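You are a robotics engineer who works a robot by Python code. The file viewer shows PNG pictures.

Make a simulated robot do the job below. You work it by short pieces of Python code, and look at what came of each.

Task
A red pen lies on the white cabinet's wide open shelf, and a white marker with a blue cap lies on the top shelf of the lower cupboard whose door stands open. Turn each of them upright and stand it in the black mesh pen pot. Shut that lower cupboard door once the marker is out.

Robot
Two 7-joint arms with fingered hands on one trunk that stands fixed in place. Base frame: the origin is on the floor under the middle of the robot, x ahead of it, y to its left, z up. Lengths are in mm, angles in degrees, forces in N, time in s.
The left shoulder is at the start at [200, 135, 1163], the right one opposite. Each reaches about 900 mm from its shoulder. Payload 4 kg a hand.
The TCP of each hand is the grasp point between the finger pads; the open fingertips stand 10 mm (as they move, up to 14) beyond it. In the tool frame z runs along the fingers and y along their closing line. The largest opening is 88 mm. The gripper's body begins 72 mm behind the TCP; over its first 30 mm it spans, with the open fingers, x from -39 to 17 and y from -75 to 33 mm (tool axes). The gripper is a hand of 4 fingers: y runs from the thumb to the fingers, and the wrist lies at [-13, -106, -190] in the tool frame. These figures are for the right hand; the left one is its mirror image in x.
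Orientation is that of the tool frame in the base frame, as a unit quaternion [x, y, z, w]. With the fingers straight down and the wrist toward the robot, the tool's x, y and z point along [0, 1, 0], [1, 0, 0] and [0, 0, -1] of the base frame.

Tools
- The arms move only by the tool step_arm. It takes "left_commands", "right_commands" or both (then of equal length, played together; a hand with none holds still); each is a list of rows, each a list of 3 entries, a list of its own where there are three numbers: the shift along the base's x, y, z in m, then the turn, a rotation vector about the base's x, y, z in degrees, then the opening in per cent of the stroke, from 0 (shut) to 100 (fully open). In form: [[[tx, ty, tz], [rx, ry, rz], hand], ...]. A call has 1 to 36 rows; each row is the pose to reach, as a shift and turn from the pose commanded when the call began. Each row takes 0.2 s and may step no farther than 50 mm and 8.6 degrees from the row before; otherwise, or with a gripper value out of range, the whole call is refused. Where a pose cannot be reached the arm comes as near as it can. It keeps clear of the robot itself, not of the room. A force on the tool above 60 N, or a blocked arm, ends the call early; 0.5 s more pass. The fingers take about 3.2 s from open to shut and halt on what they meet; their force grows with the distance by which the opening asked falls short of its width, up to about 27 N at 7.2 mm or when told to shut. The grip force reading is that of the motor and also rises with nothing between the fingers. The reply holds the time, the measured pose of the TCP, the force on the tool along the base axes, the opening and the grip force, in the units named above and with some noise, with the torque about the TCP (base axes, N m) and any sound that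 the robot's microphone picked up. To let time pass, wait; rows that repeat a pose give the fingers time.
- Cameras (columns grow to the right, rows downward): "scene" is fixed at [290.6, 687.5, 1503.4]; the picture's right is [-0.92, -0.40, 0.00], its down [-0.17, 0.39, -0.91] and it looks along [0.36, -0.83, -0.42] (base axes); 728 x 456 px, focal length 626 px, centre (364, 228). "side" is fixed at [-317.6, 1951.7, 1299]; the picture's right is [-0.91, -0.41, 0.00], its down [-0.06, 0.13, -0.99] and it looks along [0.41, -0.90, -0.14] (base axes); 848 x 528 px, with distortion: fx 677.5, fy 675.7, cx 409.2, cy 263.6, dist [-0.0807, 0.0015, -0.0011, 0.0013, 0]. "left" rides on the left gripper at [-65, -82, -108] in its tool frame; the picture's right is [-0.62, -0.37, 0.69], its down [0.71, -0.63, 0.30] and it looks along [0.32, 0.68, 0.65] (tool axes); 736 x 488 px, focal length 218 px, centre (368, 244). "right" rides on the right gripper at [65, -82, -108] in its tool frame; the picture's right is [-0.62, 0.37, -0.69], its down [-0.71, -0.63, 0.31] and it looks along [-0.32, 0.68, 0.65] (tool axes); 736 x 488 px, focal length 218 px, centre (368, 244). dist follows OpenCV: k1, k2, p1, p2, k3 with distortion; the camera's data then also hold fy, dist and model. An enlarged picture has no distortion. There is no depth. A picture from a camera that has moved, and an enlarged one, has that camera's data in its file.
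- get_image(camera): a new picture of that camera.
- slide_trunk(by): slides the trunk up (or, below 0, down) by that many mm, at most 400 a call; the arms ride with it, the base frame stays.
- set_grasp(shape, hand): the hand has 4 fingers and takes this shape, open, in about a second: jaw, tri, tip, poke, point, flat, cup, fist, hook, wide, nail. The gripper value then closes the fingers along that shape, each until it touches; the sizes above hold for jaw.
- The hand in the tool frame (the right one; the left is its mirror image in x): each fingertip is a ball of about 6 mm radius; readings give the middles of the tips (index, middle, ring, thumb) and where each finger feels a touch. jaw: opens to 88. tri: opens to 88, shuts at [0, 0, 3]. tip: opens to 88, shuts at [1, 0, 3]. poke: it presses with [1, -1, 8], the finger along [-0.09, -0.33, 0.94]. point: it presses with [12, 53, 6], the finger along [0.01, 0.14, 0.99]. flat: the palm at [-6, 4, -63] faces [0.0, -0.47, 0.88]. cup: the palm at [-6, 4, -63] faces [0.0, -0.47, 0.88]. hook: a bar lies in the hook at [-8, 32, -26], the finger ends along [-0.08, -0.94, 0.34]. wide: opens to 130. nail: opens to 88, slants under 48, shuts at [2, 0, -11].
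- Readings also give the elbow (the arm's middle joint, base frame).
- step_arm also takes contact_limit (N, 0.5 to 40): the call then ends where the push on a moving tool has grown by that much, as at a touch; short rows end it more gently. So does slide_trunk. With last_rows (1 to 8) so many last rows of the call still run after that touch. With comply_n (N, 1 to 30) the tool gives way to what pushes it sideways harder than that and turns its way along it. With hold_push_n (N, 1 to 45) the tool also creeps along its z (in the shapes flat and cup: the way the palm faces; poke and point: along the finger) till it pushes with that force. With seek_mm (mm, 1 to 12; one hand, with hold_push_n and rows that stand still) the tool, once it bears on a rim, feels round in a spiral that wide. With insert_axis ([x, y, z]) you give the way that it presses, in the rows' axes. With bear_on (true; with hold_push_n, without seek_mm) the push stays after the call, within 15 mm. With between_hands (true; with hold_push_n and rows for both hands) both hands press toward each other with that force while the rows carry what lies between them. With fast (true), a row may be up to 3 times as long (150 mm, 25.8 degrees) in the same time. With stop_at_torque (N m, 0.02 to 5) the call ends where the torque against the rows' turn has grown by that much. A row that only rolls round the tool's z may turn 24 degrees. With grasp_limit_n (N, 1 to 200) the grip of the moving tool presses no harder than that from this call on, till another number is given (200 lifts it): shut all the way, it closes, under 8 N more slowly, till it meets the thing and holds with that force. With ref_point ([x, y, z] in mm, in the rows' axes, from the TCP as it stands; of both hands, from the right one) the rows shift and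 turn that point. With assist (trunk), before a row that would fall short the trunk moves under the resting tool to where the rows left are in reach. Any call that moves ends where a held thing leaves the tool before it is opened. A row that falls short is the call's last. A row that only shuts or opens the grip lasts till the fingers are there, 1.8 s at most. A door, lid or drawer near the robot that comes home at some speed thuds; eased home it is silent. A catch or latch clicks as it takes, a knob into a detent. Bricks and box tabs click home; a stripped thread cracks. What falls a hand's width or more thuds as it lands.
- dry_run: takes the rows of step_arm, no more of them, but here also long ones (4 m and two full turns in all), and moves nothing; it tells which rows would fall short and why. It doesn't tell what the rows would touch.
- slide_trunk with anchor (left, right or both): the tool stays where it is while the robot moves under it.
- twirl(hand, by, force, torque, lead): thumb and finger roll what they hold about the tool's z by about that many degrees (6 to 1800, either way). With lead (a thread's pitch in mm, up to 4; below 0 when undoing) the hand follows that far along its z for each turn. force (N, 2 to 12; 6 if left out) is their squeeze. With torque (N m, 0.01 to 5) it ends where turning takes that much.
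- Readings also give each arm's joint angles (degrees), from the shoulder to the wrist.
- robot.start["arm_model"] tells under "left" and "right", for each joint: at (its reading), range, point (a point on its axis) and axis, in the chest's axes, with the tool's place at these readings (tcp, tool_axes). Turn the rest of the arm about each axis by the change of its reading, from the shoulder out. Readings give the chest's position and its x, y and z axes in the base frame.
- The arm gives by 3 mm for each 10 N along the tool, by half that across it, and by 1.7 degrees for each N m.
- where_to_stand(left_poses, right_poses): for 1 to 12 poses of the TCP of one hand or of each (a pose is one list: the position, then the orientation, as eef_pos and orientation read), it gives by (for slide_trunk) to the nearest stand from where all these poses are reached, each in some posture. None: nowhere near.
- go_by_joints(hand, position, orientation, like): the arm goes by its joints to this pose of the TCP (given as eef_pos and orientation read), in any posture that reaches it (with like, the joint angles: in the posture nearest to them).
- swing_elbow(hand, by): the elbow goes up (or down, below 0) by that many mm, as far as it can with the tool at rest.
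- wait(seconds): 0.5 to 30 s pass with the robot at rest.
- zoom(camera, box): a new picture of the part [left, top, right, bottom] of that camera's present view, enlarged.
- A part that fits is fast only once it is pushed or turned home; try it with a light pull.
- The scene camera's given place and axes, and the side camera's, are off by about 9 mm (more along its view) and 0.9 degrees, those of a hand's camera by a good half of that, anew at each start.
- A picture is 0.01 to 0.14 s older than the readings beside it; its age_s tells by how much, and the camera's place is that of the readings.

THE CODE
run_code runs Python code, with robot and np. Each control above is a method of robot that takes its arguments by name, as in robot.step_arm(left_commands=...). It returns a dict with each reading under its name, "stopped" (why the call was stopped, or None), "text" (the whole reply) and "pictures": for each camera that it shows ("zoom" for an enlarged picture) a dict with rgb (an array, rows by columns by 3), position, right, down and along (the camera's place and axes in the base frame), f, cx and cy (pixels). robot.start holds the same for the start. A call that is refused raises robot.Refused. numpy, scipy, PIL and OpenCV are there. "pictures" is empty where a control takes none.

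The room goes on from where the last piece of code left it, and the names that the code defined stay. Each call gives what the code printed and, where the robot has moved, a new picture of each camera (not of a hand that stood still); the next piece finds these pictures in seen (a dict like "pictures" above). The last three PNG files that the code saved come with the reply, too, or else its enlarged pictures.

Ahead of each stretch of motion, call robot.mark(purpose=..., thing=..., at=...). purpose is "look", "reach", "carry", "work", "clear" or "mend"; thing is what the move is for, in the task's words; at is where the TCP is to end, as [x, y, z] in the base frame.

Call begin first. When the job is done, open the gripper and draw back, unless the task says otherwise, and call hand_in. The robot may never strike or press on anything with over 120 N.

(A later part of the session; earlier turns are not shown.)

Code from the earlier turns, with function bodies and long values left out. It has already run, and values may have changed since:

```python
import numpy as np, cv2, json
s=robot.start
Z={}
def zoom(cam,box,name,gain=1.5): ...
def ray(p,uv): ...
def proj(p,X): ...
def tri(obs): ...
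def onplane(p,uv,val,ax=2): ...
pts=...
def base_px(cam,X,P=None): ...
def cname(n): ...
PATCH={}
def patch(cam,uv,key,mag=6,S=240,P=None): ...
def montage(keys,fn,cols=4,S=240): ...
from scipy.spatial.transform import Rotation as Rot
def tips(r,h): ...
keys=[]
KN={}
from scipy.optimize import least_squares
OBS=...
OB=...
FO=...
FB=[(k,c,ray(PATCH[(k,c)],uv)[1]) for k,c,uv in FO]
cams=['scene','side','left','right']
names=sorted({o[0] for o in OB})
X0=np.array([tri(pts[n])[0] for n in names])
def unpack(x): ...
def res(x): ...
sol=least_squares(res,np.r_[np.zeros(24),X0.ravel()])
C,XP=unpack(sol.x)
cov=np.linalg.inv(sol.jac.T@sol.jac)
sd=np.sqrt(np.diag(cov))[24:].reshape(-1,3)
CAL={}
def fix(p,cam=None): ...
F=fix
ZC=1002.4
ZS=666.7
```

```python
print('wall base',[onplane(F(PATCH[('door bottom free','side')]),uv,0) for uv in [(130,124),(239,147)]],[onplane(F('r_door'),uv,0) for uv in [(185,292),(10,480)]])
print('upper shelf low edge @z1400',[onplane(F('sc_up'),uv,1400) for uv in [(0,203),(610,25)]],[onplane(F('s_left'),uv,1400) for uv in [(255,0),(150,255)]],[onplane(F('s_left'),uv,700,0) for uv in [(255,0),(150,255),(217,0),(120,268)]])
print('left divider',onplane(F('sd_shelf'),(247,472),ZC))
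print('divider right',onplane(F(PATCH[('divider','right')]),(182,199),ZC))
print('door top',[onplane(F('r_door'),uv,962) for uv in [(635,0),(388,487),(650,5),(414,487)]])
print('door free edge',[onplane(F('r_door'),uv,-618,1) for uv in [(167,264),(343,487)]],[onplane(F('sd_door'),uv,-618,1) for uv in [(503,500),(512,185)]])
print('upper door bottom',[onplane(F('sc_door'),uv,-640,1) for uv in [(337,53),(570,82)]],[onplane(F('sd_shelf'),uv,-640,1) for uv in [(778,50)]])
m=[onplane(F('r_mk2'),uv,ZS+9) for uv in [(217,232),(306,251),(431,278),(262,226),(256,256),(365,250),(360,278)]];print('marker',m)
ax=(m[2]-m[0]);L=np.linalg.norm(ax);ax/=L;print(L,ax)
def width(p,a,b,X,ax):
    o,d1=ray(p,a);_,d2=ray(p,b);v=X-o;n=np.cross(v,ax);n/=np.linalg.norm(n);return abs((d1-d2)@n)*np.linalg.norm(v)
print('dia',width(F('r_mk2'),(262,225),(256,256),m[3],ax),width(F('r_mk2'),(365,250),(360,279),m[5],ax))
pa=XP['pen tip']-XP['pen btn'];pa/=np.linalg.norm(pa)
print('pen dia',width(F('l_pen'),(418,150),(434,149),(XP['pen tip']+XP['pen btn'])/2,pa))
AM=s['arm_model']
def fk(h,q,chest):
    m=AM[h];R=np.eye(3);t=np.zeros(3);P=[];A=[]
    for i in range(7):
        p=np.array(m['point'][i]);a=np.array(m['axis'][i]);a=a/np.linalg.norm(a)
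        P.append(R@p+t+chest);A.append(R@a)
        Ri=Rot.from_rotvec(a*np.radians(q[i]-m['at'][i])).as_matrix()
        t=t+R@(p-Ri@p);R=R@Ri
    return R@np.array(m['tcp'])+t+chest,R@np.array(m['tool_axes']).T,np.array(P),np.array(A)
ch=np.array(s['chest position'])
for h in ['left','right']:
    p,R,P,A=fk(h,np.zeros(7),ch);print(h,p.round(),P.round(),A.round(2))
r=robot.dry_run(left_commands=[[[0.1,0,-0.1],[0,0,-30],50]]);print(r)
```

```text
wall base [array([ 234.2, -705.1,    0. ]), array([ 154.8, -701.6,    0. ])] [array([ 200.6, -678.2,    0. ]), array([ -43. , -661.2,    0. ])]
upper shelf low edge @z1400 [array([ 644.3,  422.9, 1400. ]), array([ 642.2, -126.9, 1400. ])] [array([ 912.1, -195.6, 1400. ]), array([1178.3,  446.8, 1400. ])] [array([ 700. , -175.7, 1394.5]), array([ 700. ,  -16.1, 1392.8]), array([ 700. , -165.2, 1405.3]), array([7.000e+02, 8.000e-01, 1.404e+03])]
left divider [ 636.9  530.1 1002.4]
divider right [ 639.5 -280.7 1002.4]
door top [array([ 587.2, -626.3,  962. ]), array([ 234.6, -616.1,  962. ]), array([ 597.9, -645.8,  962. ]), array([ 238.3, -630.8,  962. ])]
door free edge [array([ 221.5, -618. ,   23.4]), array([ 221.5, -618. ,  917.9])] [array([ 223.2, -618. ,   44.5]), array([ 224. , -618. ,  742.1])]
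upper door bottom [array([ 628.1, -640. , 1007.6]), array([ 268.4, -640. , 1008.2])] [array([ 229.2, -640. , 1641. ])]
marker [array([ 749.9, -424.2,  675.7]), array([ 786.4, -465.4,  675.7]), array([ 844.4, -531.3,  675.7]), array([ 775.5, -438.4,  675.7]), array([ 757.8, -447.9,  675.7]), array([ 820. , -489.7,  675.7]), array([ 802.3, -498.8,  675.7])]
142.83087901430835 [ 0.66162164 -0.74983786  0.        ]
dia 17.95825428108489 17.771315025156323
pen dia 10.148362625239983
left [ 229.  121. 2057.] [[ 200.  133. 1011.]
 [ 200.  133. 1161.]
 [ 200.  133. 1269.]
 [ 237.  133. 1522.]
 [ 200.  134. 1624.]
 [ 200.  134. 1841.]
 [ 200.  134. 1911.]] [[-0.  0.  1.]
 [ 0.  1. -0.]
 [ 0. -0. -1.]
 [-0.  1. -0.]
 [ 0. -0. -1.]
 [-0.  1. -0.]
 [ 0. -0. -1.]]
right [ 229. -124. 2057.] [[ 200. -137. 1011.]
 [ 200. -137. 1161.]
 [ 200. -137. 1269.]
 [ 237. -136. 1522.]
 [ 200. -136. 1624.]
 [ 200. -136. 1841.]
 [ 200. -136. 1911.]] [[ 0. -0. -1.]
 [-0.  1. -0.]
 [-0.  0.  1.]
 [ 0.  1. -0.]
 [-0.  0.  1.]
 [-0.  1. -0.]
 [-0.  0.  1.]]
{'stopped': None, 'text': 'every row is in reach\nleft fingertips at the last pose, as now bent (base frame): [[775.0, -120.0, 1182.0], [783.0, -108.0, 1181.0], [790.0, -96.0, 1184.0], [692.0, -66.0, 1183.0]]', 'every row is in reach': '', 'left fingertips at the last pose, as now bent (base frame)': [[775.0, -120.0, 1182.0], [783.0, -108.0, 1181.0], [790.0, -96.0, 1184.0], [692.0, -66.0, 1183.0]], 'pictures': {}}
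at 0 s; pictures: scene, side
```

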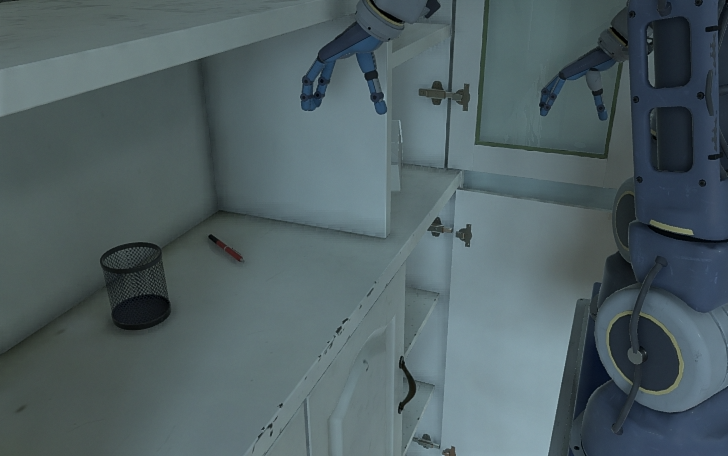

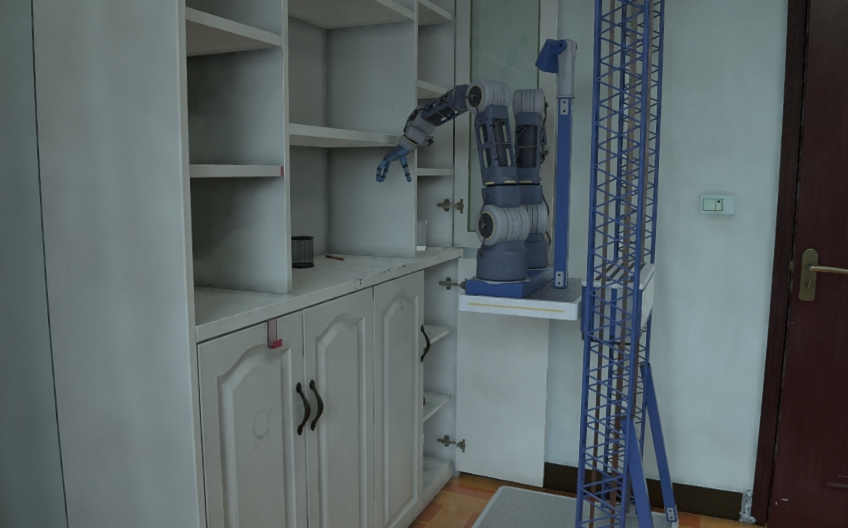

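```python
from scipy.interpolate import CubicSpline, PchipInterpolator
from scipy.spatial.transform import RotationSpline, Slerp
def ik(h,pos,R,q0,chest,it=40):
    q=np.array(q0,float);rg=np.array(AM[h]['range'])
    for _ in range(it):
        p,Rc,P,A=fk(h,q,chest)
        e=np.r_[(pos-p)/300,Rot.from_matrix(R@Rc.T).as_rotvec()]
        if np.linalg.norm(e)<1e-3:break
        J=np.vstack([np.cross(A,p-P).T/300,A.T])
        dq=np.degrees(J.T@np.linalg.solve(J@J.T+1e-3*np.eye(6),e));dq*=min(1,10/np.abs(dq).max())
        q=np.clip(q+dq,rg[:,0],rg[:,1])
    return q,np.linalg.norm(e[:3])*300+np.degrees(np.linalg.norm(e[3:]))
BOX={'counter':([597,-665,967],[1000,950,1002.4]),'back':([992,-665,0],[1020,950,2200]),'divider':([639,-281,1002],[992,-255,2200]),'ldiv':([637,505,1002],[992,531,2200]),
'ushelf':([640,-255,1400],[992,505,1438]),'rside':([622,-667,0],[992,-644,2200]),'cdoors':([601,-261,45],[625,950,962]),'handle':([560,-247,620],[601,-228,772]),
'lshelf':([634,-645,648],[992,130,666.7]),'door':([222,-648,45],[603,-615,962]),'udoor':([228,-662,1007],[628,-638,2200]),'wall':([-900,-800,0],[1000,-685,2200]),
'pot':([840,64,1002],[921,145,1101]),'rsec':([645,-645,1002],[992,-281,2200]),'plate':([745,-295,666],[850,-180,690]),'hinge':([575,-645,840],[690,-615,910])}
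def spheres(h,q,chest):
    p,R,P,A=fk(h,q,chest);S=[];sx=1 if h=='right' else -1
    for a,b,r,n in [(P[1],P[3],60,'upper'),(P[3],P[4],50,'elbow'),(P[4],P[5],45,'fore'),(P[5],P[6],48,'wrist')]:
        for t in np.linspace(0,1,6):S.append((a+(b-a)*t,r,n))
    for c,r,n in [((65,-82,-108),25,'cam'),((-10,-35,-98),32,'palm'),((-10,-5,-80),30,'palm'),((-10,22,-60),27,'palm')]:
        S.append((p+R@(np.array(c)*[sx,1,1]),r,n))
    return S
def clear(h,q,chest,skip=()):
    S=spheres(h,q,chest);Cc=np.array([x[0] for x in S]);rr=np.array([x[1] for x in S]);out=[]
    for k,(lo,hi) in BOX.items():
        if k in skip:continue
        d=np.linalg.norm(np.maximum(0,np.maximum(np.array(lo)-Cc,Cc-np.array(hi))),axis=1)-rr
        i=d.argmin();out.append((int(d[i]),k,S[i][2]))
    return sorted(out)
def Rz(a):return Rot.from_euler('z',a,degrees=True).as_matrix()
def Rgrasp(d,a):
    # right hand; d = horizontal direction of the end that is to go down, a = lean of the fingers toward it
    d=np.array(d,float);d/=np.linalg.norm(d);dn=np.array([0,0,-1.]);a=np.radians(a)
    z=dn*np.cos(a)+d*np.sin(a);x=-d*np.cos(a)+dn*np.sin(a);return np.stack([x,np.cross(z,x),z],1)
def Rshake(yaw,a):
    a=np.radians(a);z=np.array([np.cos(a),0,-np.sin(a)]);x=np.array([np.sin(a),0,np.cos(a)]);return Rz(yaw)@np.stack([x,np.cross(z,x),z],1)
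def path(W,n=None,vp=36,vr=7.0):
    # W: list of (pos,R,grip); smooth path with eased ends
    P=np.array([w[0] for w in W],float);Rs=Rot.from_matrix([w[1] for w in W]);G=[w[2] for w in W]
    c=[max(np.linalg.norm(P[i+1]-P[i])/vp,np.degrees((Rs[i+1]*Rs[i].inv()).magnitude())/vr,1e-3) for i in range(len(W)-1)]
    T=np.r_[0,np.cumsum(c)];fp=PchipInterpolator(T,P);fr=RotationSpline(T,Rs) if len(W)>2 else Slerp(T,Rs)
    tt=np.linspace(0,T[-1],600);pp=fp(tt);r_=fr(tt)
    ds=np.maximum(np.linalg.norm(np.diff(pp,axis=0),axis=1)/vp,np.degrees((r_[1:]*r_[:-1].inv()).magnitude())/vr)+1e-9;Sx=np.r_[0,np.cumsum(ds)]
    n=n or int(np.ceil(Sx[-1]))+2
    w=np.minimum(1,np.minimum(np.arange(1,n+1),np.arange(n,0,-1))/3);u=np.cumsum(w)/w.sum()
    t=np.minimum(np.interp(u*Sx[-1],Sx,tt),T[-1])
    return [(fp(x),fr(x).as_matrix(),float(np.interp(x,T,G))) for x in t]
def sim(h,pa,q0,chest,every=3,skip=(),pr=True):
    q=np.array(q0,float);Q=[]
    for i,(p,R,g) in enumerate(pa):
        q,e=ik(h,p,R,q,chest);Q.append(q)
        if pr and (i%every==0 or i==len(pa)-1):print(i,np.round(p),q.round(),'err',round(e,1),'elb',fk(h,q,chest)[2][3].round(),clear(h,q,chest,skip)[:2])
    return Q
np.set_printoptions(suppress=True,linewidth=200)
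R0=np.array([[0,1,0],[1,0,0],[0,0,-1.]]).T
CMD={h:(np.array(s[h+'_eef_pos']),Rot.from_quat(s[h+'_orientation']).as_matrix(),100.) for h in ['left','right']}
pd_=XP['pen tip']-XP['pen btn'];pd_[2]=0;pd_/=np.linalg.norm(pd_)
G=XP['pen tip']-pd_*92;print(G)
Rg=Rgrasp(pd_,25)
pre=G-Rg[:,2]*60
pR=path([CMD['right'],([500,-260,1165],Rz(35)@R0,80),([660,-100,1115],Rgrasp(pd_,12),55),(pre,Rg,35)])
pL=path([CMD['left'],([530,120,1250],Rz(20)@R0,100),([440,300,1230],Rz(45)@R0,100)])
QR=sim('right',pR,s['right_joint angles'],ch,2);QL=sim('left',pL,s['left_joint angles'],ch,2)
def armgap(ql,qr,chest):
    a=spheres('left',ql,chest);b=spheres('right',qr,chest)
    return min(np.linalg.norm(x[0]-y[0])-x[1]-y[1] for x in a for y in b)
print([int(armgap(QL[min(i,len(QL)-1)],QR[i],ch)) for i in range(len(QR))])
p2=path([(pre,Rg,35),(G,Rg,35)]);Q2=sim('right',p2,QR[-1],ch)
for yaw in [30,60]:
    p3=path([(G,Rg,0),(G+[-5,0,60],Rg,0),([880,104,1215],Rshake(yaw,25),0),([880,104,1125],Rshake(yaw,25),0)]);Q3=sim('right',p3,Q2[-1],ch)
```

```text
[ 868.47613218 -105.65728422 1006.9518308 ]
0 [ 366. -454. 1202.] [  64.    1.  -16.  119.   43.   61. -103.] err 0.3 elb [ 209. -179. 1521.] [(121, 'udoor', 'wrist'), (168, 'wall', 'wrist')]
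2 [ 397. -403. 1194.] [  60.   -2.  -12.  125.   42.   60. -104.] err 0.0 elb [ 204. -159. 1523.] [(155, 'udoor', 'wrist'), (197, 'rsec', 'palm')]
4 [ 436. -344. 1183.] [  54.   -4.   -7.  129.   43.   58. -105.] err 0.0 elb [ 202. -146. 1524.] [(157, 'rsec', 'palm'), (162, 'divider', 'palm')]
6 [ 478. -287. 1171.] [  48.   -4.   -0.  131.   46.   55. -106.] err 0.0 elb [ 208. -146. 1523.] [(109, 'divider', 'palm'), (115, 'rsec', 'palm')]
8 [ 522. -231. 1158.] [  41.   -1.    7.  131.   49.   50. -108.] err 0.0 elb [ 224. -152. 1523.] [(72, 'divider', 'palm'), (88, 'rsec', 'palm')]
10 [ 563. -174. 1145.] [  35.    3.   13.  129.   52.   44. -109.] err 0.0 elb [ 247. -159. 1520.] [(71, 'divider', 'wrist'), (85, 'rsec', 'wrist')]
12 [ 611. -123. 1130.] [  29.    9.   19.  125.   53.   36. -111.] err 0.0 elb [ 285. -169. 1512.] [(58, 'divider', 'wrist'), (80, 'rsec', 'wrist')]
14 [ 674.  -99. 1111.] [  24.   18.   21.  117.   51.   29. -113.] err 0.0 elb [ 340. -183. 1493.] [(40, 'divider', 'wrist'), (58, 'ushelf', 'fore')]
16 [ 743.  -95. 1091.] [  20.   28.   20.  107.   48.   23. -113.] err 0.0 elb [ 392. -191. 1464.] [(39, 'ushelf', 'fore'), (40, 'divider', 'wrist')]
18 [ 812.  -94. 1071.] [  15.   37.   18.   95.   46.   20. -112.] err 0.0 elb [ 440. -187. 1428.] [(28, 'ushelf', 'fore'), (43, 'divider', 'fore')]
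20 [ 846.  -93. 1061.] [  12.   42.   16.   88.   44.   19. -111.] err 0.2 elb [ 462. -182. 1407.] [(22, 'ushelf', 'fore'), (43, 'divider', 'fore')]
0 [ 631.  -81. 1281.] [-36.   5.  -4. 100. -26.  46.  46.] err 0.2 elb [ 255.   97. 1518.] [(11, 'ushelf', 'palm'), (114, 'divider', 'cam')]
2 [ 606.  -31. 1273.] [-35.  -2.  -6. 109. -29.  45.  50.] err 0.0 elb [ 222.  123. 1523.] [(31, 'ushelf', 'palm'), (160, 'divider', 'cam')]
4 [ 576.   29. 1263.] [-32.  -9.  -8. 119. -32.  43.  52.] err 0.0 elb [ 183.  150. 1523.] [(60, 'ushelf', 'palm'), (218, 'divider', 'cam')]
6 [ 546.   89. 1254.] [-29. -17. -11. 126. -34.  43.  54.] err 0.0 elb [ 144.  172. 1517.] [(87, 'ushelf', 'palm'), (275, 'divider', 'cam')]
8 [ 515.  149. 1246.] [-24. -23. -14. 132. -37.  44.  54.] err 0.0 elb [ 107.  185. 1507.] [(116, 'ushelf', 'palm'), (283, 'counter', 'palm')]
10 [ 485.  209. 1239.] [-19. -28. -18. 135. -40.  45.  55.] err 0.0 elb [  75.  189. 1497.] [(146, 'ushelf', 'palm'), (281, 'ldiv', 'palm')]
12 [ 455.  270. 1233.] [-13. -31. -24. 137. -44.  45.  54.] err 0.0 elb [  53.  184. 1488.] [(177, 'ushelf', 'palm'), (246, 'ldiv', 'palm')]
14 [ 440.  300. 1230.] [-11. -32. -27. 137. -45.  45.  54.] err 0.2 elb [  46.  180. 1486.] [(194, 'ushelf', 'palm'), (235, 'ldiv', 'palm')]
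[148, 146, 146, 148, 149, 149, 149, 149, 149, 149, 149, 149, 149, 149, 149, 149, 149, 149, 149, 149, 149]
0 [ 850.  -95. 1052.] [  12.   43.   16.   88.   44.   19. -112.] err 0.1 elb [ 468. -185. 1401.] [(26, 'ushelf', 'fore'), (40, 'divider', 'fore')]
3 [ 868. -106. 1007.] [  14.   50.   18.   83.   44.   17. -116.] err 0.1 elb [ 493. -199. 1366.] [(23, 'divider', 'fore'), (36, 'counter', 'palm')]
0 [ 867. -106. 1019.] [  14.   49.   17.   84.   44.   18. -114.] err 0.2 elb [ 489. -195. 1373.] [(26, 'divider', 'fore'), (31, 'ushelf', 'elbow')]
3 [ 864.  -96. 1103.] [  10.   40.   12.   83.   46.   25. -103.] err 0.0 elb [ 458. -176. 1413.] [(6, 'ushelf', 'fore'), (40, 'divider', 'fore')]
6 [ 867.  -65. 1139.] [ 13.  37.  18.  86.  58.  18. -96.] err 0.0 elb [ 443. -180. 1427.] [(0, 'ushelf', 'fore'), (49, 'divider', 'fore')]
9 [ 869.  -33. 1162.] [  26.   41.   44.   90.   78.   -1. -106.] err 0.1 elb [ 441. -228. 1417.] [(8, 'ushelf', 'fore'), (46, 'divider', 'fore')]
12 [ 872.   -1. 1178.] [ 37.  56.  73.  94.  54. -28. -81.] err 0.0 elb [ 465. -289. 1356.] [(29, 'divider', 'fore'), (36, 'ushelf', 'fore')]
15 [ 874.   31. 1192.] [ 33.  62.  81.  96.  44. -46. -59.] err 0.0 elb [ 489. -282. 1325.] [(29, 'divider', 'elbow'), (50, 'rsec', 'elbow')]
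18 [ 877.   62. 1203.] [ 27.  66.  84.  95.  40. -62. -41.] err 0.0 elb [ 512. -252. 1305.] [(44, 'divider', 'elbow'), (58, 'ushelf', 'elbow')]
21 [ 879.   93. 1212.] [ 18.  69.  86.  90.  39. -76. -24.] err 0.0 elb [ 533. -208. 1287.] [(56, 'divider', 'upper'), (63, 'ushelf', 'cam')]
24 [ 880.  104. 1160.] [ 14.  75.  84.  89.  34. -82. -12.] err 0.0 elb [ 548. -188. 1252.] [(48, 'pot', 'palm'), (53, 'divider', 'upper')]
26 [ 880.  104. 1125.] [ 14.  78.  81.  90.  31. -81. -10.] err 0.2 elb [ 552. -188. 1233.] [(14, 'pot', 'palm'), (49, 'divider', 'upper')]
0 [ 867. -106. 1019.] [  14.   49.   17.   84.   44.   18. -114.] err 0.2 elb [ 489. -195. 1373.] [(26, 'divider', 'fore'), (31, 'ushelf', 'elbow')]
3 [ 864.  -95. 1104.] [   9.   41.   10.   81.   44.   28. -100.] err 0.0 elb [ 460. -171. 1412.] [(3, 'ushelf', 'fore'), (41, 'divider', 'fore')]
6 [ 867.  -58. 1143.] [  8.  39.  10.  80.  52.  29. -85.] err 0.0 elb [ 453. -164. 1420.] [(-8, 'ushelf', 'fore'), (52, 'divider', 'fore')]
9 [ 870.  -20. 1167.] [  7.  38.  12.  81.  62.  25. -74.] err 0.0 elb [ 447. -159. 1425.] [(-12, 'ushelf', 'fore'), (66, 'divider', 'fore')]
12 [ 873.   17. 1185.] [  8.  37.  19.  85.  77.  17. -69.] err 0.0 elb [ 444. -161. 1428.] [(-8, 'ushelf', 'fore'), (82, 'back', 'palm')]
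15 [ 876.   55. 1200.] [  7.  37.  22.  88. 116.  11. -88.] err 0.0 elb [ 442. -151. 1431.] [(0, 'ushelf', 'fore'), (84, 'back', 'palm')]
18 [ 879.   90. 1211.] [-10.  35.   5.  90. 150.  15. -91.] err 0.0 elb [ 432.  -94. 1437.] [(9, 'ushelf', 'fore'), (90, 'back', 'palm')]
21 [ 880.  104. 1160.] [-21.  40.  -7.  93. 164.  24. -88.] err 0.1 elb [ 443.  -50. 1416.] [(41, 'ushelf', 'fore'), (51, 'pot', 'palm')]
23 [ 880.  104. 1125.] [-24.  43. -12.  94. 164.  29. -85.] err 0.2 elb [ 454.  -32. 1398.] [(18, 'pot', 'palm'), (53, 'ushelf', 'elbow')]
at 0 s; pictures: none, as the robot has not moved
```

```python
for dz in [-130]:
    c2=ch+[0,0,dz];D=np.array([0,0,dz])
    pR=path([(CMD['right'][0]+D,R0,100),([480,-270,1105],Rz(30)@R0,80),([660,-85,1110],Rgrasp(pd_,15),55),(pre,Rg,35)])
    QR=sim('right',pR,s['right_joint angles'],c2,2)
    Q2=sim('right',p2,QR[-1],c2)
    for yaw in [95]:
        p3=path([(G,Rg,0),(G+[-5,0,60],Rg,0),([875,20,1190],Rshake(yaw,25),0),([880,104,1215],Rshake(yaw,25),0),([880,104,1125],Rshake(yaw,25),0)]);Q3=sim('right',p3,Q2[-1],c2)
def swivel(h,p,R,q0,chest,q3s,skip=()):
    for t in q3s:
        def f(q):
            pp,Rc,_,_=fk(h,q,chest);return np.r_[pp-p,np.degrees(Rot.from_matrix(R@Rc.T).as_rotvec())*3,(q[2]-t)*.2]
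        rg=np.array(AM[h]['range']);so=least_squares(f,np.clip(q0,rg[:,0]+1,rg[:,1]-1),bounds=(rg[:,0],rg[:,1]))
        print('  ',so.x.round(),round(so.cost,1),fk(h,so.x,chest)[2][3].round(),clear(h,so.x,chest,skip)[:3])
swivel('right',G,Rg,Q2[-1],c2,[-20,0,15,30])
md=np.array([0.6616,-0.7498,0]);MB=np.array([844.4,-531.3,675.7]);GM=MB-md*85
for a in [0,25]:
  for zc in [640,720]:
    print(a,zc);swivel('right',GM,Rgrasp(md,a),[35,50,0,70,40,40,-100],np.array([201.5,-2,zc]),[-20,0,20,40])
```

```text
0 [ 365. -454. 1076.] [  64.    1.  -16.  119.   43.   62. -103.] err 0.3 elb [ 208. -177. 1391.] [(120, 'udoor', 'wrist'), (167, 'wall', 'wrist')]
2 [ 392. -404. 1086.] [  60.   -4.  -13.  122.   41.   63. -101.] err 0.0 elb [ 197. -148. 1393.] [(156, 'udoor', 'wrist'), (202, 'rsec', 'palm')]
4 [ 427. -345. 1097.] [ 55.  -9.  -7. 124.  40.  64. -97.] err 0.0 elb [ 186. -125. 1393.] [(166, 'rsec', 'palm'), (172, 'divider', 'palm')]
6 [ 466. -289. 1104.] [ 50. -10.  -0. 125.  41.  63. -95.] err 0.0 elb [ 181. -115. 1392.] [(121, 'divider', 'palm'), (127, 'rsec', 'palm')]
8 [ 506. -233. 1106.] [ 44. -10.   6. 124.  43.  60. -94.] err 0.0 elb [ 182. -114. 1392.] [(86, 'divider', 'palm'), (101, 'rsec', 'palm')]
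10 [ 545. -176. 1108.] [ 38.  -9.  13. 123.  44.  56. -94.] err 0.0 elb [ 190. -118. 1393.] [(89, 'divider', 'palm'), (108, 'rsec', 'wrist')]
12 [ 589. -123. 1109.] [ 33.  -5.  20. 118.  44.  50. -93.] err 0.0 elb [ 212. -129. 1393.] [(80, 'divider', 'wrist'), (102, 'rsec', 'wrist')]
14 [ 647.  -86. 1110.] [ 29.   4.  26. 110.  38.  44. -91.] err 0.0 elb [ 256. -149. 1389.] [(71, 'divider', 'wrist'), (79, 'ushelf', 'wrist')]
16 [ 715.  -85. 1103.] [ 25.  14.  27. 100.  30.  39. -88.] err 0.0 elb [ 314. -171. 1374.] [(52, 'divider', 'wrist'), (65, 'ushelf', 'wrist')]
18 [ 781.  -88. 1084.] [ 20.  24.  24.  90.  24.  35. -85.] err 0.0 elb [ 370. -181. 1349.] [(53, 'divider', 'fore'), (66, 'ushelf', 'fore')]
20 [ 835.  -92. 1065.] [ 16.  32.  22.  81.  20.  33. -83.] err 0.0 elb [ 414. -183. 1320.] [(47, 'divider', 'fore'), (72, 'ushelf', 'fore')]
21 [ 846.  -93. 1061.] [ 15.  33.  21.  79.  19.  33. -83.] err 0.2 elb [ 423. -183. 1313.] [(46, 'divider', 'fore'), (72, 'rsec', 'fore')]
0 [ 850.  -95. 1052.] [ 15.  35.  21.  79.  19.  33. -84.] err 0.1 elb [ 428. -185. 1309.] [(42, 'divider', 'fore'), (69, 'rsec', 'fore')]
3 [ 868. -106. 1007.] [ 16.  40.  22.  77.  20.  29. -87.] err 0.1 elb [ 453. -196. 1285.] [(29, 'divider', 'fore'), (36, 'counter', 'palm')]
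0 [ 867. -106. 1019.] [ 16.  39.  22.  77.  19.  30. -87.] err 0.2 elb [ 449. -194. 1289.] [(30, 'divider', 'fore'), (47, 'counter', 'palm')]
3 [ 864. -102. 1099.] [ 14.  37.  19.  65.  20.  45. -76.] err 0.0 elb [ 440. -184. 1299.] [(29, 'divider', 'fore'), (54, 'ushelf', 'fore')]
6 [ 865.  -89. 1125.] [ 14.  41.  18.  54.  26.  56. -59.] err 0.0 elb [ 458. -189. 1280.] [(12, 'divider', 'wrist'), (38, 'rsec', 'wrist')]
9 [ 867.  -73. 1140.] [ 15.  44.  18.  49.  33.  61. -44.] err 0.0 elb [ 471. -196. 1265.] [(-3, 'divider', 'wrist'), (22, 'rsec', 'wrist')]
12 [ 869.  -52. 1153.] [ 16.  45.  20.  50.  41.  60. -31.] err 0.0 elb [ 474. -202. 1260.] [(-8, 'divider', 'wrist'), (17, 'rsec', 'wrist')]
15 [ 872.  -22. 1168.] [ 17.  44.  23.  56.  50.  55. -19.] err 0.0 elb [ 468. -203. 1266.] [(3, 'divider', 'fore'), (29, 'rsec', 'fore')]
18 [ 877.   55. 1202.] [10. 43. 23. 57. 54. 47. -6.] err 0.0 elb [ 467. -171. 1274.] [(54, 'divider', 'fore'), (60, 'back', 'palm')]
21 [ 880.  104. 1160.] [  7.  45.  25.  61.  56.  39. -11.] err 0.0 elb [ 478. -155. 1263.] [(50, 'pot', 'palm'), (57, 'back', 'palm')]
23 [ 880.  104. 1125.] [  9.  47.  28.  65.  59.  36. -18.] err 0.2 elb [ 485. -164. 1254.] [(16, 'pot', 'palm'), (58, 'back', 'palm')]
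   [  -9.   40.  -20.   77.   61.   41. -112.] 0.0 [ 457. -108. 1286.] [(36, 'counter', 'palm'), (42, 'divider', 'wrist'), (68, 'rsec', 'wrist')]
   [   3.   39.    0.   77.   44.   34. -103.] 0.0 [ 453. -149. 1290.] [(36, 'counter', 'palm'), (42, 'divider', 'wrist'), (68, 'rsec', 'wrist')]
   [ 12.  39.  15.  77.  29.  30. -93.] 0.0 [ 453. -180. 1288.] [(36, 'counter', 'palm'), (36, 'divider', 'fore'), (62, 'rsec', 'fore')]
   [ 21.  42.  30.  77.   9.  28. -80.] 0.0 [ 453. -212. 1279.] [(21, 'divider', 'fore'), (36, 'counter', 'palm'), (47, 'rsec', 'fore')]
0 640
   [ 36.  66. -20.  12.  56.  93. -76.] 34.4 [ 468. -350.  758.] [(28, 'hinge', 'wrist'), (40, 'lshelf', 'palm'), (56, 'counter', 'wrist')]
   [ 39.  65.  -0.  12.  37.  92. -75.] 34.4 [ 468. -350.  758.] [(28, 'hinge', 'wrist'), (40, 'lshelf', 'palm'), (56, 'counter', 'wrist')]
   [ 41.  66.  20.  12.  17.  91. -73.] 34.4 [ 468. -350.  758.] [(28, 'hinge', 'wrist'), (40, 'lshelf', 'palm'), (56, 'counter', 'wrist')]
   [ 43.  67.  40.  12.  -2.  91. -71.] 34.4 [ 468. -350.  758.] [(28, 'hinge', 'wrist'), (40, 'lshelf', 'palm'), (56, 'counter', 'wrist')]
0 720
   [ 33.  64. -20.  30.  55.  85. -88.] 0.0 [ 476. -334.  847.] [(25, 'hinge', 'wrist'), (42, 'lshelf', 'palm'), (47, 'counter', 'fore')]
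   [ 38.  63.   0.  30.  37.  81. -84.] 0.0 [ 465. -347.  850.] [(25, 'hinge', 'wrist'), (42, 'lshelf', 'palm'), (46, 'counter', 'fore')]
   [ 43.  64.  20.  30.  18.  79. -80.] 0.0 [ 455. -361.  847.] [(25, 'hinge', 'wrist'), (42, 'lshelf', 'palm'), (48, 'rside', 'wrist')]
   [ 48.  66.  40.  30.  -1.  78. -74.] 0.0 [ 447. -374.  839.] [(25, 'hinge', 'wrist'), (42, 'lshelf', 'palm'), (48, 'rside', 'wrist')]
25 640
   [  27.   41.  -20.   63.   56.   58. -112.] 0.0 [ 431. -266.  888.] [(40, 'lshelf', 'palm'), (43, 'counter', 'fore'), (65, 'cdoors', 'elbow')]
   [  37.   40.    0.   63.   41.   53. -106.] 0.0 [ 408. -294.  892.] [(40, 'lshelf', 'palm'), (45, 'counter', 'fore'), (80, 'hinge', 'wrist')]
   [ 47.  41.  20.  63.  24.  48. -97.] 0.0 [ 388. -323.  888.] [(40, 'lshelf', 'palm'), (50, 'counter', 'fore'), (80, 'hinge', 'wrist')]
   [ 57.  45.  40.  63.   4.  46. -86.] 0.0 [ 371. -354.  875.] [(40, 'lshelf', 'palm'), (55, 'counter', 'fore'), (80, 'hinge', 'wrist')]
25 720
   [  26.   45.  -20.   72.   64.   52. -123.] 0.0 [ 446. -270.  951.] [(15, 'counter', 'fore'), (40, 'lshelf', 'palm'), (59, 'cdoors', 'elbow')]
   [  37.   44.   -0.   72.   49.   44. -117.] 0.0 [ 420. -302.  956.] [(19, 'counter', 'fore'), (40, 'lshelf', 'palm'), (75, 'rsec', 'fore')]
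   [  48.   45.   20.   72.   29.   39. -106.] 0.0 [ 396. -337.  951.] [(27, 'counter', 'fore'), (40, 'lshelf', 'palm'), (79, 'rsec', 'fore')]
   [ 58.  49.  40.  72.   5.  36. -91.] 0.0 [ 373. -373.  934.] [(39, 'counter', 'fore'), (40, 'lshelf', 'palm'), (80, 'hinge', 'wrist')]
at 0 s; pictures: none, as the robot has not moved
```

```python
def show(r,hs=('right',)):
    global LAST;LAST=r
    print('stopped:',r['stopped'],'clock',r.get('clock'),'chest',r.get('chest position'))
    for h in hs:
        print(h,{k[len(h)+1:]:v for k,v in r.items() if k.startswith(h+'_')})
    ex={k:v for k,v in r.items() if not k.startswith(('left_','right_')) and k not in('text','pictures','stopped','clock','chest position','chest axes','trunk travel left (down, up)')}
    if ex:print(ex)
robot.mark(purpose='reach',thing='red pen',at=[868,-106,1008])
r=robot.slide_trunk(by=-130)
r=robot.set_grasp(shape='nail',hand='right');show(r,('left','right'));print(r['text'][-600:])
zoom('scene',[510,70,650,210],'sc_nail',1.8)
```

```text
stopped: None clock 3.0 chest [201.0, -1.2, 1032.2]
left {'eef_pos': [636.2, -91.3, 1152.4], 'orientation': [0.707, 0.708, -0.001, -0.001], 'contact_force': [1.3, -1.1, 0.3], 'wrist_torque': [0.04, -0.02, -0.01], 'gripper_width': 87.6, 'grip_force': 0.0, 'shape': 'jaw', 'fingertips': [[-4.5, 49.0, 1.6], [8.5, 49.6, 2.7], [22.3, 49.8, 0.3], [0.0, -49.5, 0.8]], 'joint angles': [-37.2, 5.9, -4.8, 98.5, -25.9, 46.4, 45.7], 'elbow': [256.7, 91.6, 1388.5]}
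right {'eef_pos': [360.2, -464.4, 1073.9], 'orientation': [0.707, 0.707, 0.0, -0.001], 'contact_force': [-0.6, 0.1, 0.1], 'wrist_torque': [0.02, -0.02, 0.01], 'gripper_width': 83.2, 'grip_force': 0.1, 'shape': 'nail', 'fingertips': [[0.3, 48.4, 2.2], [-8.1, -1.8, -37.7], [-20.0, -5.4, -43.0], [0.5, -49.3, 1.0]], 'joint angles': [63.6, 2.0, -18.1, 118.0, 43.1, 61.9, -103.3], 'elbow': [212.5, -182.3, 1390.4]}
388.5]
right_eef_pos: [360.2, -464.4, 1073.9]
right_orientation: [0.707, 0.707, 0.0, -0.001]
right_contact_force: [-0.6, 0.1, 0.1]
right_wrist_torque: [0.02, -0.02, 0.01]
right_gripper_width: 83.2
right_grip_force: 0.1
right_shape: nail
right_fingertips: [[0.3, 48.4, 2.2], [-8.1, -1.8, -37.7], [-20.0, -5.4, -43.0], [0.5, -49.3, 1.0]]
right_joint angles: [63.6, 2.0, -18.1, 118.0, 43.1, 61.9, -103.3]
right_elbow: [212.5, -182.3, 1390.4]
trunk travel left (down, up): [-488.0, 282.0]
chest position: [201.0, -1.2, 1032.2]
chest axes: [[1.0, 0.0, -0.0011], [0.0, 1.0, 0.0004], [0.0011, -0.0004, 1.0]]
sc_nail {'position': array([ 290.6,  687.5, 1503.4]), 'right': array([-0.9178, -0.397 ,  0.    ]), 'down': array([-0.1682,  0.3888, -0.9058]), 'along': array([ 0.3596, -0.8314, -0.4236]), 'f': 2040.4, 'cx': -339.5, 'cy': 514.6, 'age_s': 0.025, 'rgb': (456, 728, 3)}
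at 3 s; pictures: scene, right, left, side, sc_nail.png
```

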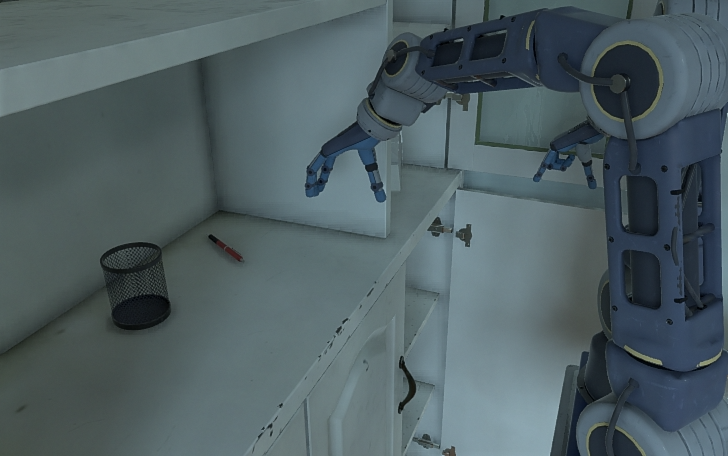

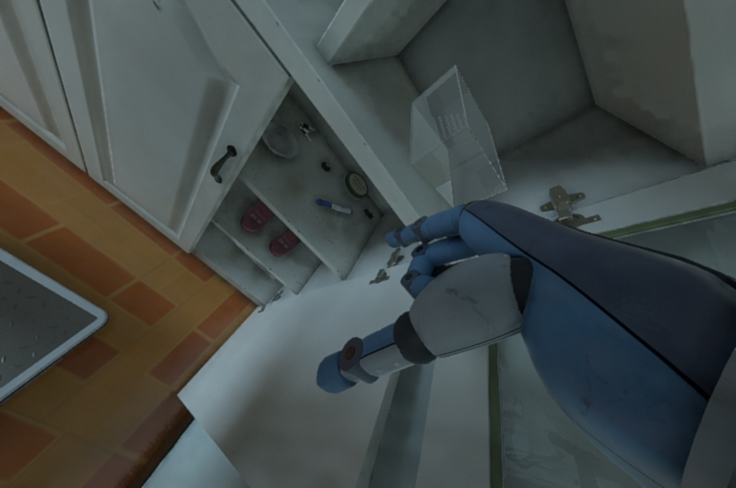

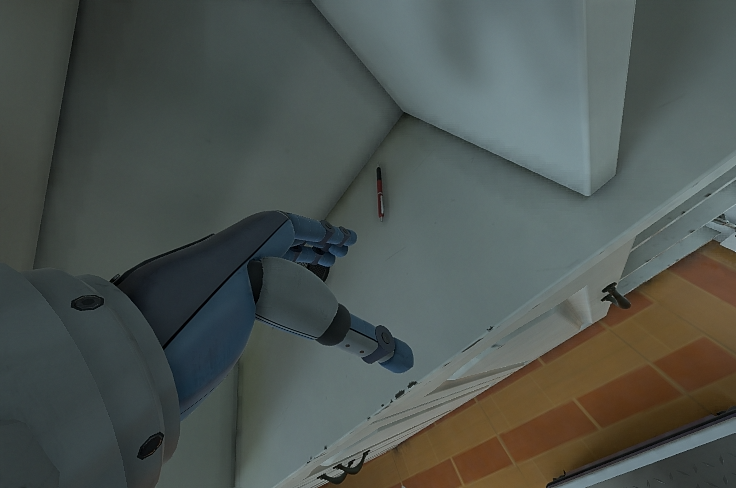

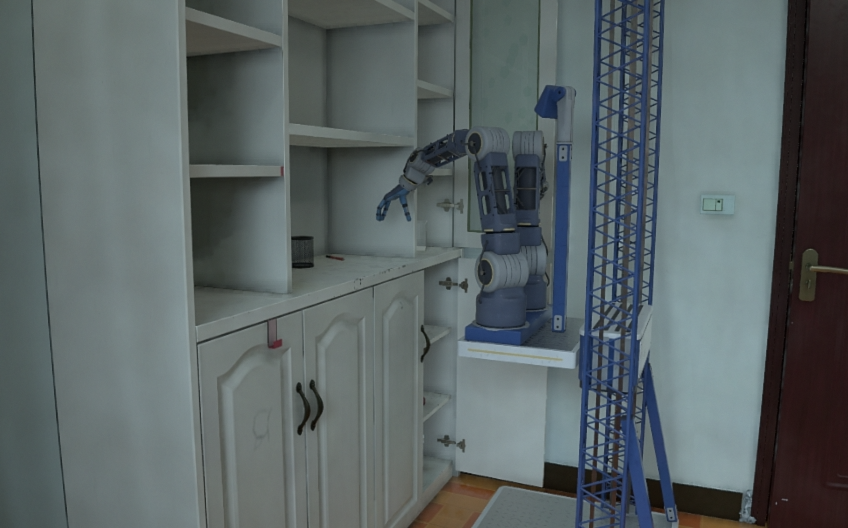

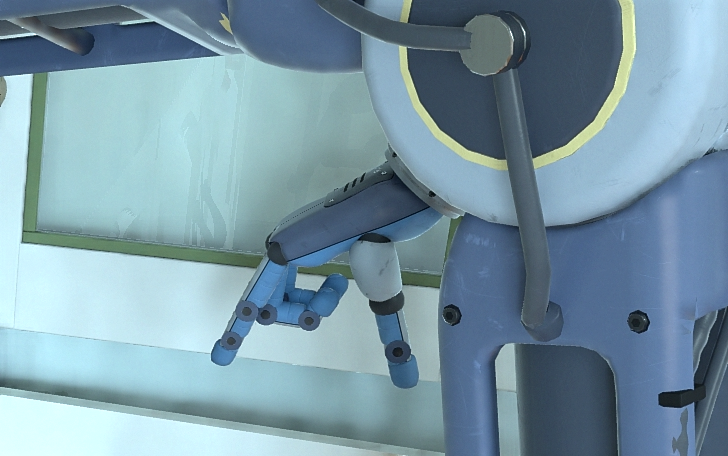

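```python
zoom('right',[230,90,420,290],'r_cup2',2.2)
zoom('left',[320,150,442,232],'l_pen2',1.8)
zoom('right',[285,160,407,241],'r_mk3',2.4)
Z['r_full2']=seen['right'];Z['l_full2']=seen['left']
```

```text
r_cup2 {'position': array([ 277.7, -398.2, 1182.8]), 'right': array([ 0.3689, -0.6211,  0.6914]), 'down': array([-0.6314, -0.7133, -0.3039]), 'along': array([ 0.682 , -0.3244, -0.6554]), 'f': 531.3, 'cx': 472.9, 'cy': 375.8, 'age_s': 0.042, 'rgb': (488, 736, 3)}
l_pen2 {'position': array([ 554.4, -156.5, 1261.3]), 'right': array([-0.3706, -0.6191, -0.6924]), 'down': array([-0.632 ,  0.7143, -0.3004]), 'along': array([ 0.6806,  0.3262, -0.656 ]), 'f': 1295.9, 'cx': 290.6, 'cy': 559.4, 'age_s': 0.026, 'rgb': (488, 736, 3)}
r_mk3 {'position': array([ 277.7, -398.2, 1182.8]), 'right': array([ 0.3689, -0.6211,  0.6914]), 'down': array([-0.6314, -0.7133, -0.3039]), 'along': array([ 0.682 , -0.3244, -0.6554]), 'f': 1311.9, 'cx': 500.5, 'cy': 506.1, 'age_s': 0.042, 'rgb': (488, 736, 3)}
at 3 s; pictures: r_cup2.png, l_pen2.png, r_mk3.png
```

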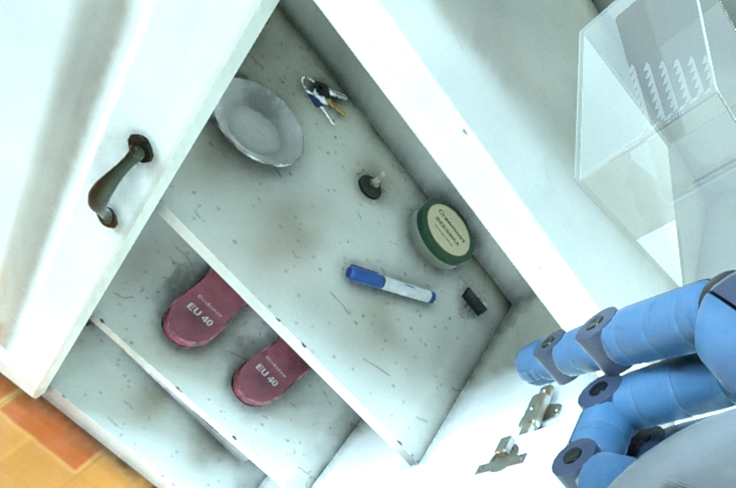

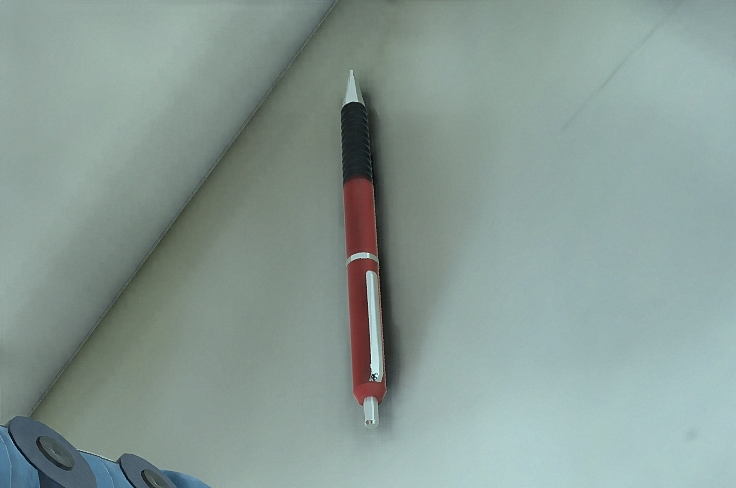

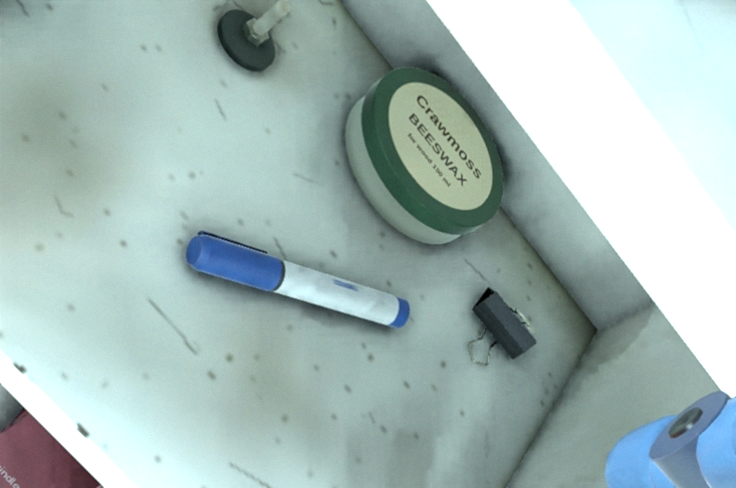

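```python
print('pen',[onplane(F('l_pen2'),uv,ZC+5.3) for uv in [(351,69),(362,260),(372,424)]])
print('marker',[onplane(F('r_mk3'),uv,ZS+9) for uv in [(188,250),(279,275),(407,313)]])
print('tin',onplane(F('r_mk3'),(347,125),ZS),onplane(F('r_mk3'),(385,215),ZS),'foot',onplane(F('r_mk3'),(245,42),ZS+5),'clip',onplane(F('r_mk3'),(478,350),ZS))
def cur(h,r=None):
    r=r or LAST;return np.array(r[h+'_eef_pos']),Rot.from_quat(r[h+'_orientation']).as_matrix()
def rows(h,pa):
    p0,R_=cur(h)
    return [[((np.array(p)-p0)/1000).tolist(),np.degrees(Rot.from_matrix(R@R_.T).as_rotvec()).tolist(),float(g)] for p,R,g in pa]
c2=np.array(LAST['chest position'])
pR=path([(*cur('right'),100),([480,-270,1105],Rz(30)@R0,80),([660,-80,1110],Rgrasp(pd_,15),50),(pre,Rg,28)])
pL=path([(*cur('left'),100),([545,120,1152],Rz(5)@R0,100),([460,300,1150],Rz(10)@R0,100)])
pL+= [pL[-1]]*(len(pR)-len(pL))
QR=sim('right',pR,LAST['right_joint angles'],c2,4);QL=sim('left',pL,LAST['left_joint angles'],c2,4)
print([int(armgap(a,b,c2)) for a,b in zip(QL,QR)])
for i in [12,15,18,21]:
    i=min(i,len(pR)-1);print(i);swivel('right',pR[i][0],pR[i][1],QR[i],c2,[-30,0,45,60])
print(robot.dry_run(left_commands=rows('left',pL),right_commands=rows('right',pR))['text'])
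```

```text
pen [array([ 945.4, -148.9, 1007.7]), array([ 874.4, -109.7, 1007.7]), array([ 821.8,  -80.8, 1007.7])]
marker [array([ 749.9, -424.4,  675.7]), array([ 786.8, -464.8,  675.7]), array([ 845.2, -531.6,  675.7])]
tin [ 922.7 -434.7  666.7] [ 896.8 -486.7  666.7] foot [ 892.1 -364.4  671.7] clip [ 883.6 -583.1  666.7]
0 [ 365. -454. 1076.] [  63.    1.  -17.  119.   43.   62. -103.] err 0.2 elb [ 209. -178. 1392.] [(120, 'udoor', 'wrist'), (167, 'wall', 'wrist')]
4 [ 428. -345. 1097.] [ 54.  -8.  -8. 124.  40.  63. -97.] err 0.0 elb [ 186. -126. 1395.] [(165, 'rsec', 'palm'), (171, 'divider', 'palm')]
8 [ 507. -231. 1106.] [ 43. -10.   6. 125.  43.  60. -94.] err 0.0 elb [ 182. -115. 1394.] [(86, 'divider', 'palm'), (101, 'rsec', 'palm')]
12 [ 588. -119. 1109.] [ 32.  -5.  20. 119.  44.  50. -92.] err 0.0 elb [ 211. -128. 1395.] [(82, 'divider', 'wrist'), (105, 'rsec', 'wrist')]
16 [ 715.  -80. 1103.] [ 24.  14.  26. 100.  31.  39. -88.] err 0.0 elb [ 314. -168. 1375.] [(57, 'divider', 'wrist'), (65, 'ushelf', 'wrist')]
20 [ 836.  -91. 1065.] [ 15.  32.  21.  81.  21.  33. -84.] err 0.0 elb [ 415. -181. 1321.] [(48, 'divider', 'fore'), (72, 'ushelf', 'fore')]
21 [ 846.  -93. 1061.] [ 15.  34.  21.  79.  20.  33. -84.] err 0.2 elb [ 423. -182. 1314.] [(46, 'divider', 'fore'), (73, 'rsec', 'fore')]
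0 [ 632.  -80. 1152.] [-37.   5.  -5. 100. -26.  46.  45.] err 0.2 elb [ 254.   98. 1389.] [(77, 'ushelf', 'wrist'), (115, 'divider', 'cam')]
4 [ 580.   40. 1152.] [-31. -11. -12. 116. -23.  42.  35.] err 0.0 elb [ 176.  157. 1393.] [(119, 'ushelf', 'wrist'), (182, 'counter', 'palm')]
8 [ 522.  171. 1152.] [-28. -25. -25. 126. -23.  42.  20.] err 0.0 elb [  97.  205. 1373.] [(167, 'ushelf', 'wrist'), (189, 'counter', 'palm')]
12 [ 465.  289. 1150.] [-26. -36. -40. 126. -25.  47.   5.] err 0.0 elb [  40.  237. 1341.] [(208, 'counter', 'palm'), (217, 'ushelf', 'palm')]
16 [ 460.  300. 1150.] [-26. -37. -41. 126. -26.  47.   4.] err 0.2 elb [  36.  240. 1338.] [(211, 'counter', 'palm'), (220, 'ldiv', 'palm')]
20 [ 460.  300. 1150.] [-26. -37. -41. 126. -26.  47.   4.] err 0.2 elb [  36.  240. 1338.] [(211, 'counter', 'palm'), (220, 'ldiv', 'palm')]
21 [ 460.  300. 1150.] [-26. -37. -41. 126. -26.  47.   4.] err 0.2 elb [  36.  240. 1338.] [(211, 'counter', 'palm'), (220, 'ldiv', 'palm')]
[149, 147, 146, 148, 149, 149, 149, 149, 149, 149, 149, 149, 149, 149, 149, 149, 149, 149, 149, 149, 149, 149]
12
   [-21.  -5. -30. 119.  38.  46. -87.] 0.0 [ 207. -153. 1395.] [(82, 'divider', 'wrist'), (105, 'rsec', 'wrist'), (117, 'ushelf', 'wrist')]
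   [ 11.  -4.   0. 119.  42.  48. -91.] 0.0 [ 209. -137. 1395.] [(82, 'divider', 'wrist'), (105, 'rsec', 'wrist'), (117, 'ushelf', 'wrist')]
   [ 59.  -6.  45. 119.  47.  52. -95.] 0.0 [ 215. -111. 1394.] [(82, 'divider', 'wrist'), (105, 'rsec', 'wrist'), (117, 'ushelf', 'wrist')]
   [ 77. -10.  60. 119.  51.  55. -99.] 0.0 [ 222.  -88. 1391.] [(82, 'divider', 'wrist'), (105, 'rsec', 'wrist'), (117, 'ushelf', 'wrist')]
15
   [-24.   9. -30. 105.  46.  47. -98.] 0.0 [ 287. -117. 1384.] [(63, 'divider', 'wrist'), (67, 'ushelf', 'wrist'), (89, 'rsec', 'wrist')]
   [  3.   8.   0. 105.  40.  44. -94.] 0.0 [ 285. -139. 1385.] [(63, 'divider', 'wrist'), (67, 'ushelf', 'wrist'), (89, 'rsec', 'wrist')]
   [ 42.  11.  45. 105.  28.  39. -84.] 0.0 [ 285. -178. 1382.] [(63, 'divider', 'wrist'), (67, 'ushelf', 'wrist'), (89, 'rsec', 'wrist')]
   [ 54.  14.  60. 105.  20.  37. -78.] 0.0 [ 287. -201. 1378.] [(63, 'divider', 'wrist'), (67, 'ushelf', 'wrist'), (89, 'rsec', 'wrist')]
18
   [ -20.   24.  -30.   90.   56.   46. -106.] 0.0 [ 373.  -91. 1348.] [(58, 'divider', 'wrist'), (66, 'ushelf', 'fore'), (84, 'rsec', 'wrist')]
   [  2.  22.   0.  90.  40.  39. -96.] 0.0 [ 370. -140. 1353.] [(58, 'divider', 'wrist'), (65, 'ushelf', 'fore'), (84, 'rsec', 'wrist')]
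   [ 33.  28.  45.  90.   4.  33. -70.] 0.0 [ 374. -219. 1339.] [(48, 'divider', 'fore'), (68, 'ushelf', 'fore'), (74, 'rsec', 'fore')]
   [ 42.  33.  60.  90. -15.  33. -56.] 0.0 [ 381. -254. 1324.] [(37, 'divider', 'fore'), (63, 'rsec', 'fore'), (72, 'ushelf', 'fore')]
21
   [ -17.   35.  -30.   79.   61.   46. -108.] 0.0 [ 428.  -86. 1310.] [(54, 'divider', 'wrist'), (76, 'ushelf', 'fore'), (80, 'rsec', 'wrist')]
   [  2.  32.   0.  79.  39.  37. -96.] 0.0 [ 423. -143. 1318.] [(54, 'divider', 'wrist'), (73, 'ushelf', 'fore'), (80, 'rsec', 'wrist')]
   [ 29.  39.  45.  79.  -9.  32. -64.] 0.0 [ 428. -231. 1297.] [(23, 'divider', 'fore'), (50, 'rsec', 'fore'), (82, 'ushelf', 'fore')]
   [ 36.  45.  60.  79. -30.  35. -50.] 0.0 [ 435. -265. 1276.] [(8, 'divider', 'fore'), (34, 'rsec', 'fore'), (90, 'counter', 'palm')]
every row is in reach
left fingertips at the last pose, as now bent (base frame): [[508.0, 304.0, 1149.0], [507.0, 318.0, 1148.0], [504.0, 332.0, 1151.0], [410.0, 292.0, 1150.0]]
right fingertips at the last pose, as now bent (base frame): [[869.0, -49.0, 1060.0], [835.0, -90.0, 1099.0], [843.0, -97.0, 1109.0], [821.0, -136.0, 1060.0]]
at 3 s; pictures: scene, side
```

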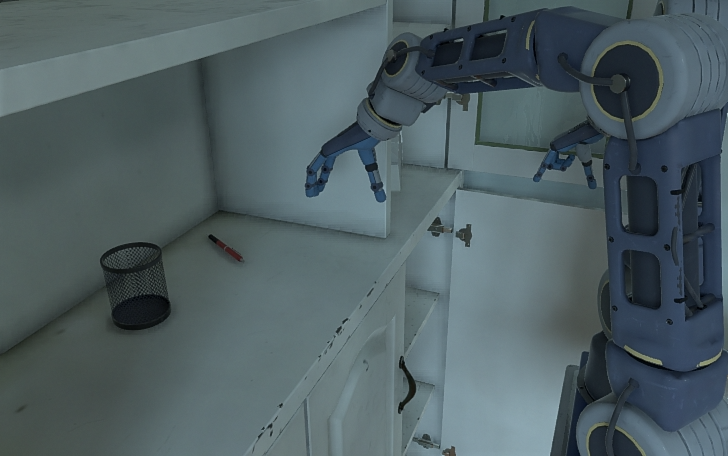

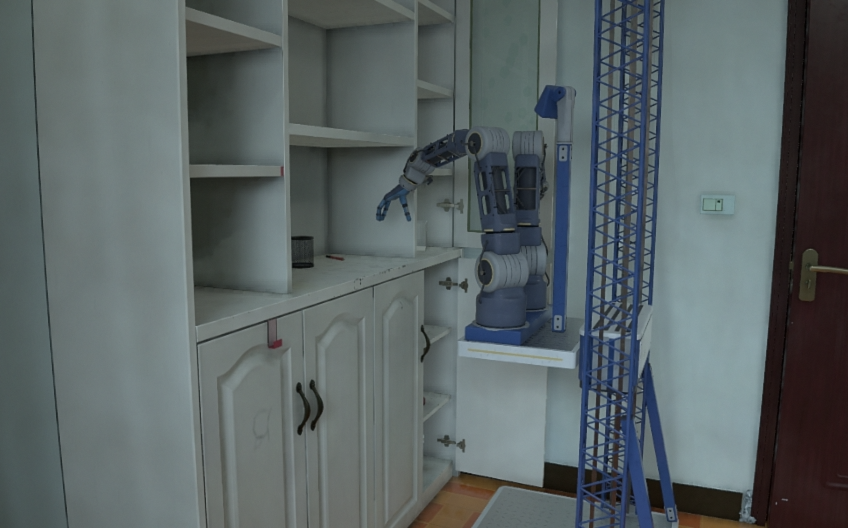

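```python
pL=path([(*cur('left'),100),([555,120,1152],Rz(8)@R0,100),([475,315,1150],Rz(18)@R0,100)])
pL+= [pL[-1]]*(len(pR)-len(pL))
robot.mark(purpose='reach',thing='red pen',at=pre.round().tolist())
r=robot.step_arm(left_commands=rows('left',pL),right_commands=rows('right',pR));show(r,('left','right'))
print(clear('right',r['right_joint angles'],np.array(r['chest position']))[:4]);print(tips(r,'right'))
```

```text
stopped: None clock 8.7 chest [201.2, -0.7, 1032.3]
left {'eef_pos': [474.1, 316.3, 1150.7], 'orientation': [0.59, 0.808, -0.001, 0.002], 'contact_force': [0.5, -0.2, -0.1], 'wrist_torque': [0.0, 0.01, 0.01], 'gripper_width': 87.6, 'grip_force': 0.0, 'shape': 'jaw', 'fingertips': [[-4.5, 49.0, 1.6], [8.5, 49.6, 2.7], [22.3, 49.8, 0.3], [0.0, -49.5, 0.8]], 'joint angles': [-23.0, -32.3, -41.4, 124.0, -26.8, 45.2, 10.0], 'elbow': [53.4, 225.6, 1352.0]}
right {'eef_pos': [844.8, -92.6, 1060.8], 'orientation': [0.244, 0.945, -0.055, 0.208], 'contact_force': [0.4, 0.0, 0.0], 'wrist_torque': [0.02, -0.02, 0.02], 'gripper_width': 24.5, 'grip_force': 0.0, 'shape': 'nail', 'fingertips': [[1.2, 18.9, -10.5], [-6.2, -4.3, -39.9], [-21.4, -5.9, -46.0], [1.2, -18.5, -11.8]], 'joint angles': [15.4, 33.0, 21.4, 79.4, 19.5, 33.1, -83.6], 'elbow': [419.9, -183.5, 1315.2]}
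{"left joints allow a turn about the tool's z of": [140.0, -190.0], "right joints allow a turn about the tool's z of": [190.0, -60.0]}
[(48, 'divider', 'fore'), (73, 'ushelf', 'fore'), (74, 'rsec', 'fore'), (92, 'counter', 'palm')]
[[ 849.15552485  -73.38123622 1069.775997  ]
 [ 833.00864594  -90.87476778 1099.61916464]
 [ 842.06769185  -97.68915573 1111.54844812]
 [ 830.55487411 -105.82888802 1071.04709276]]
at 9 s; pictures: scene, right, left, side
```

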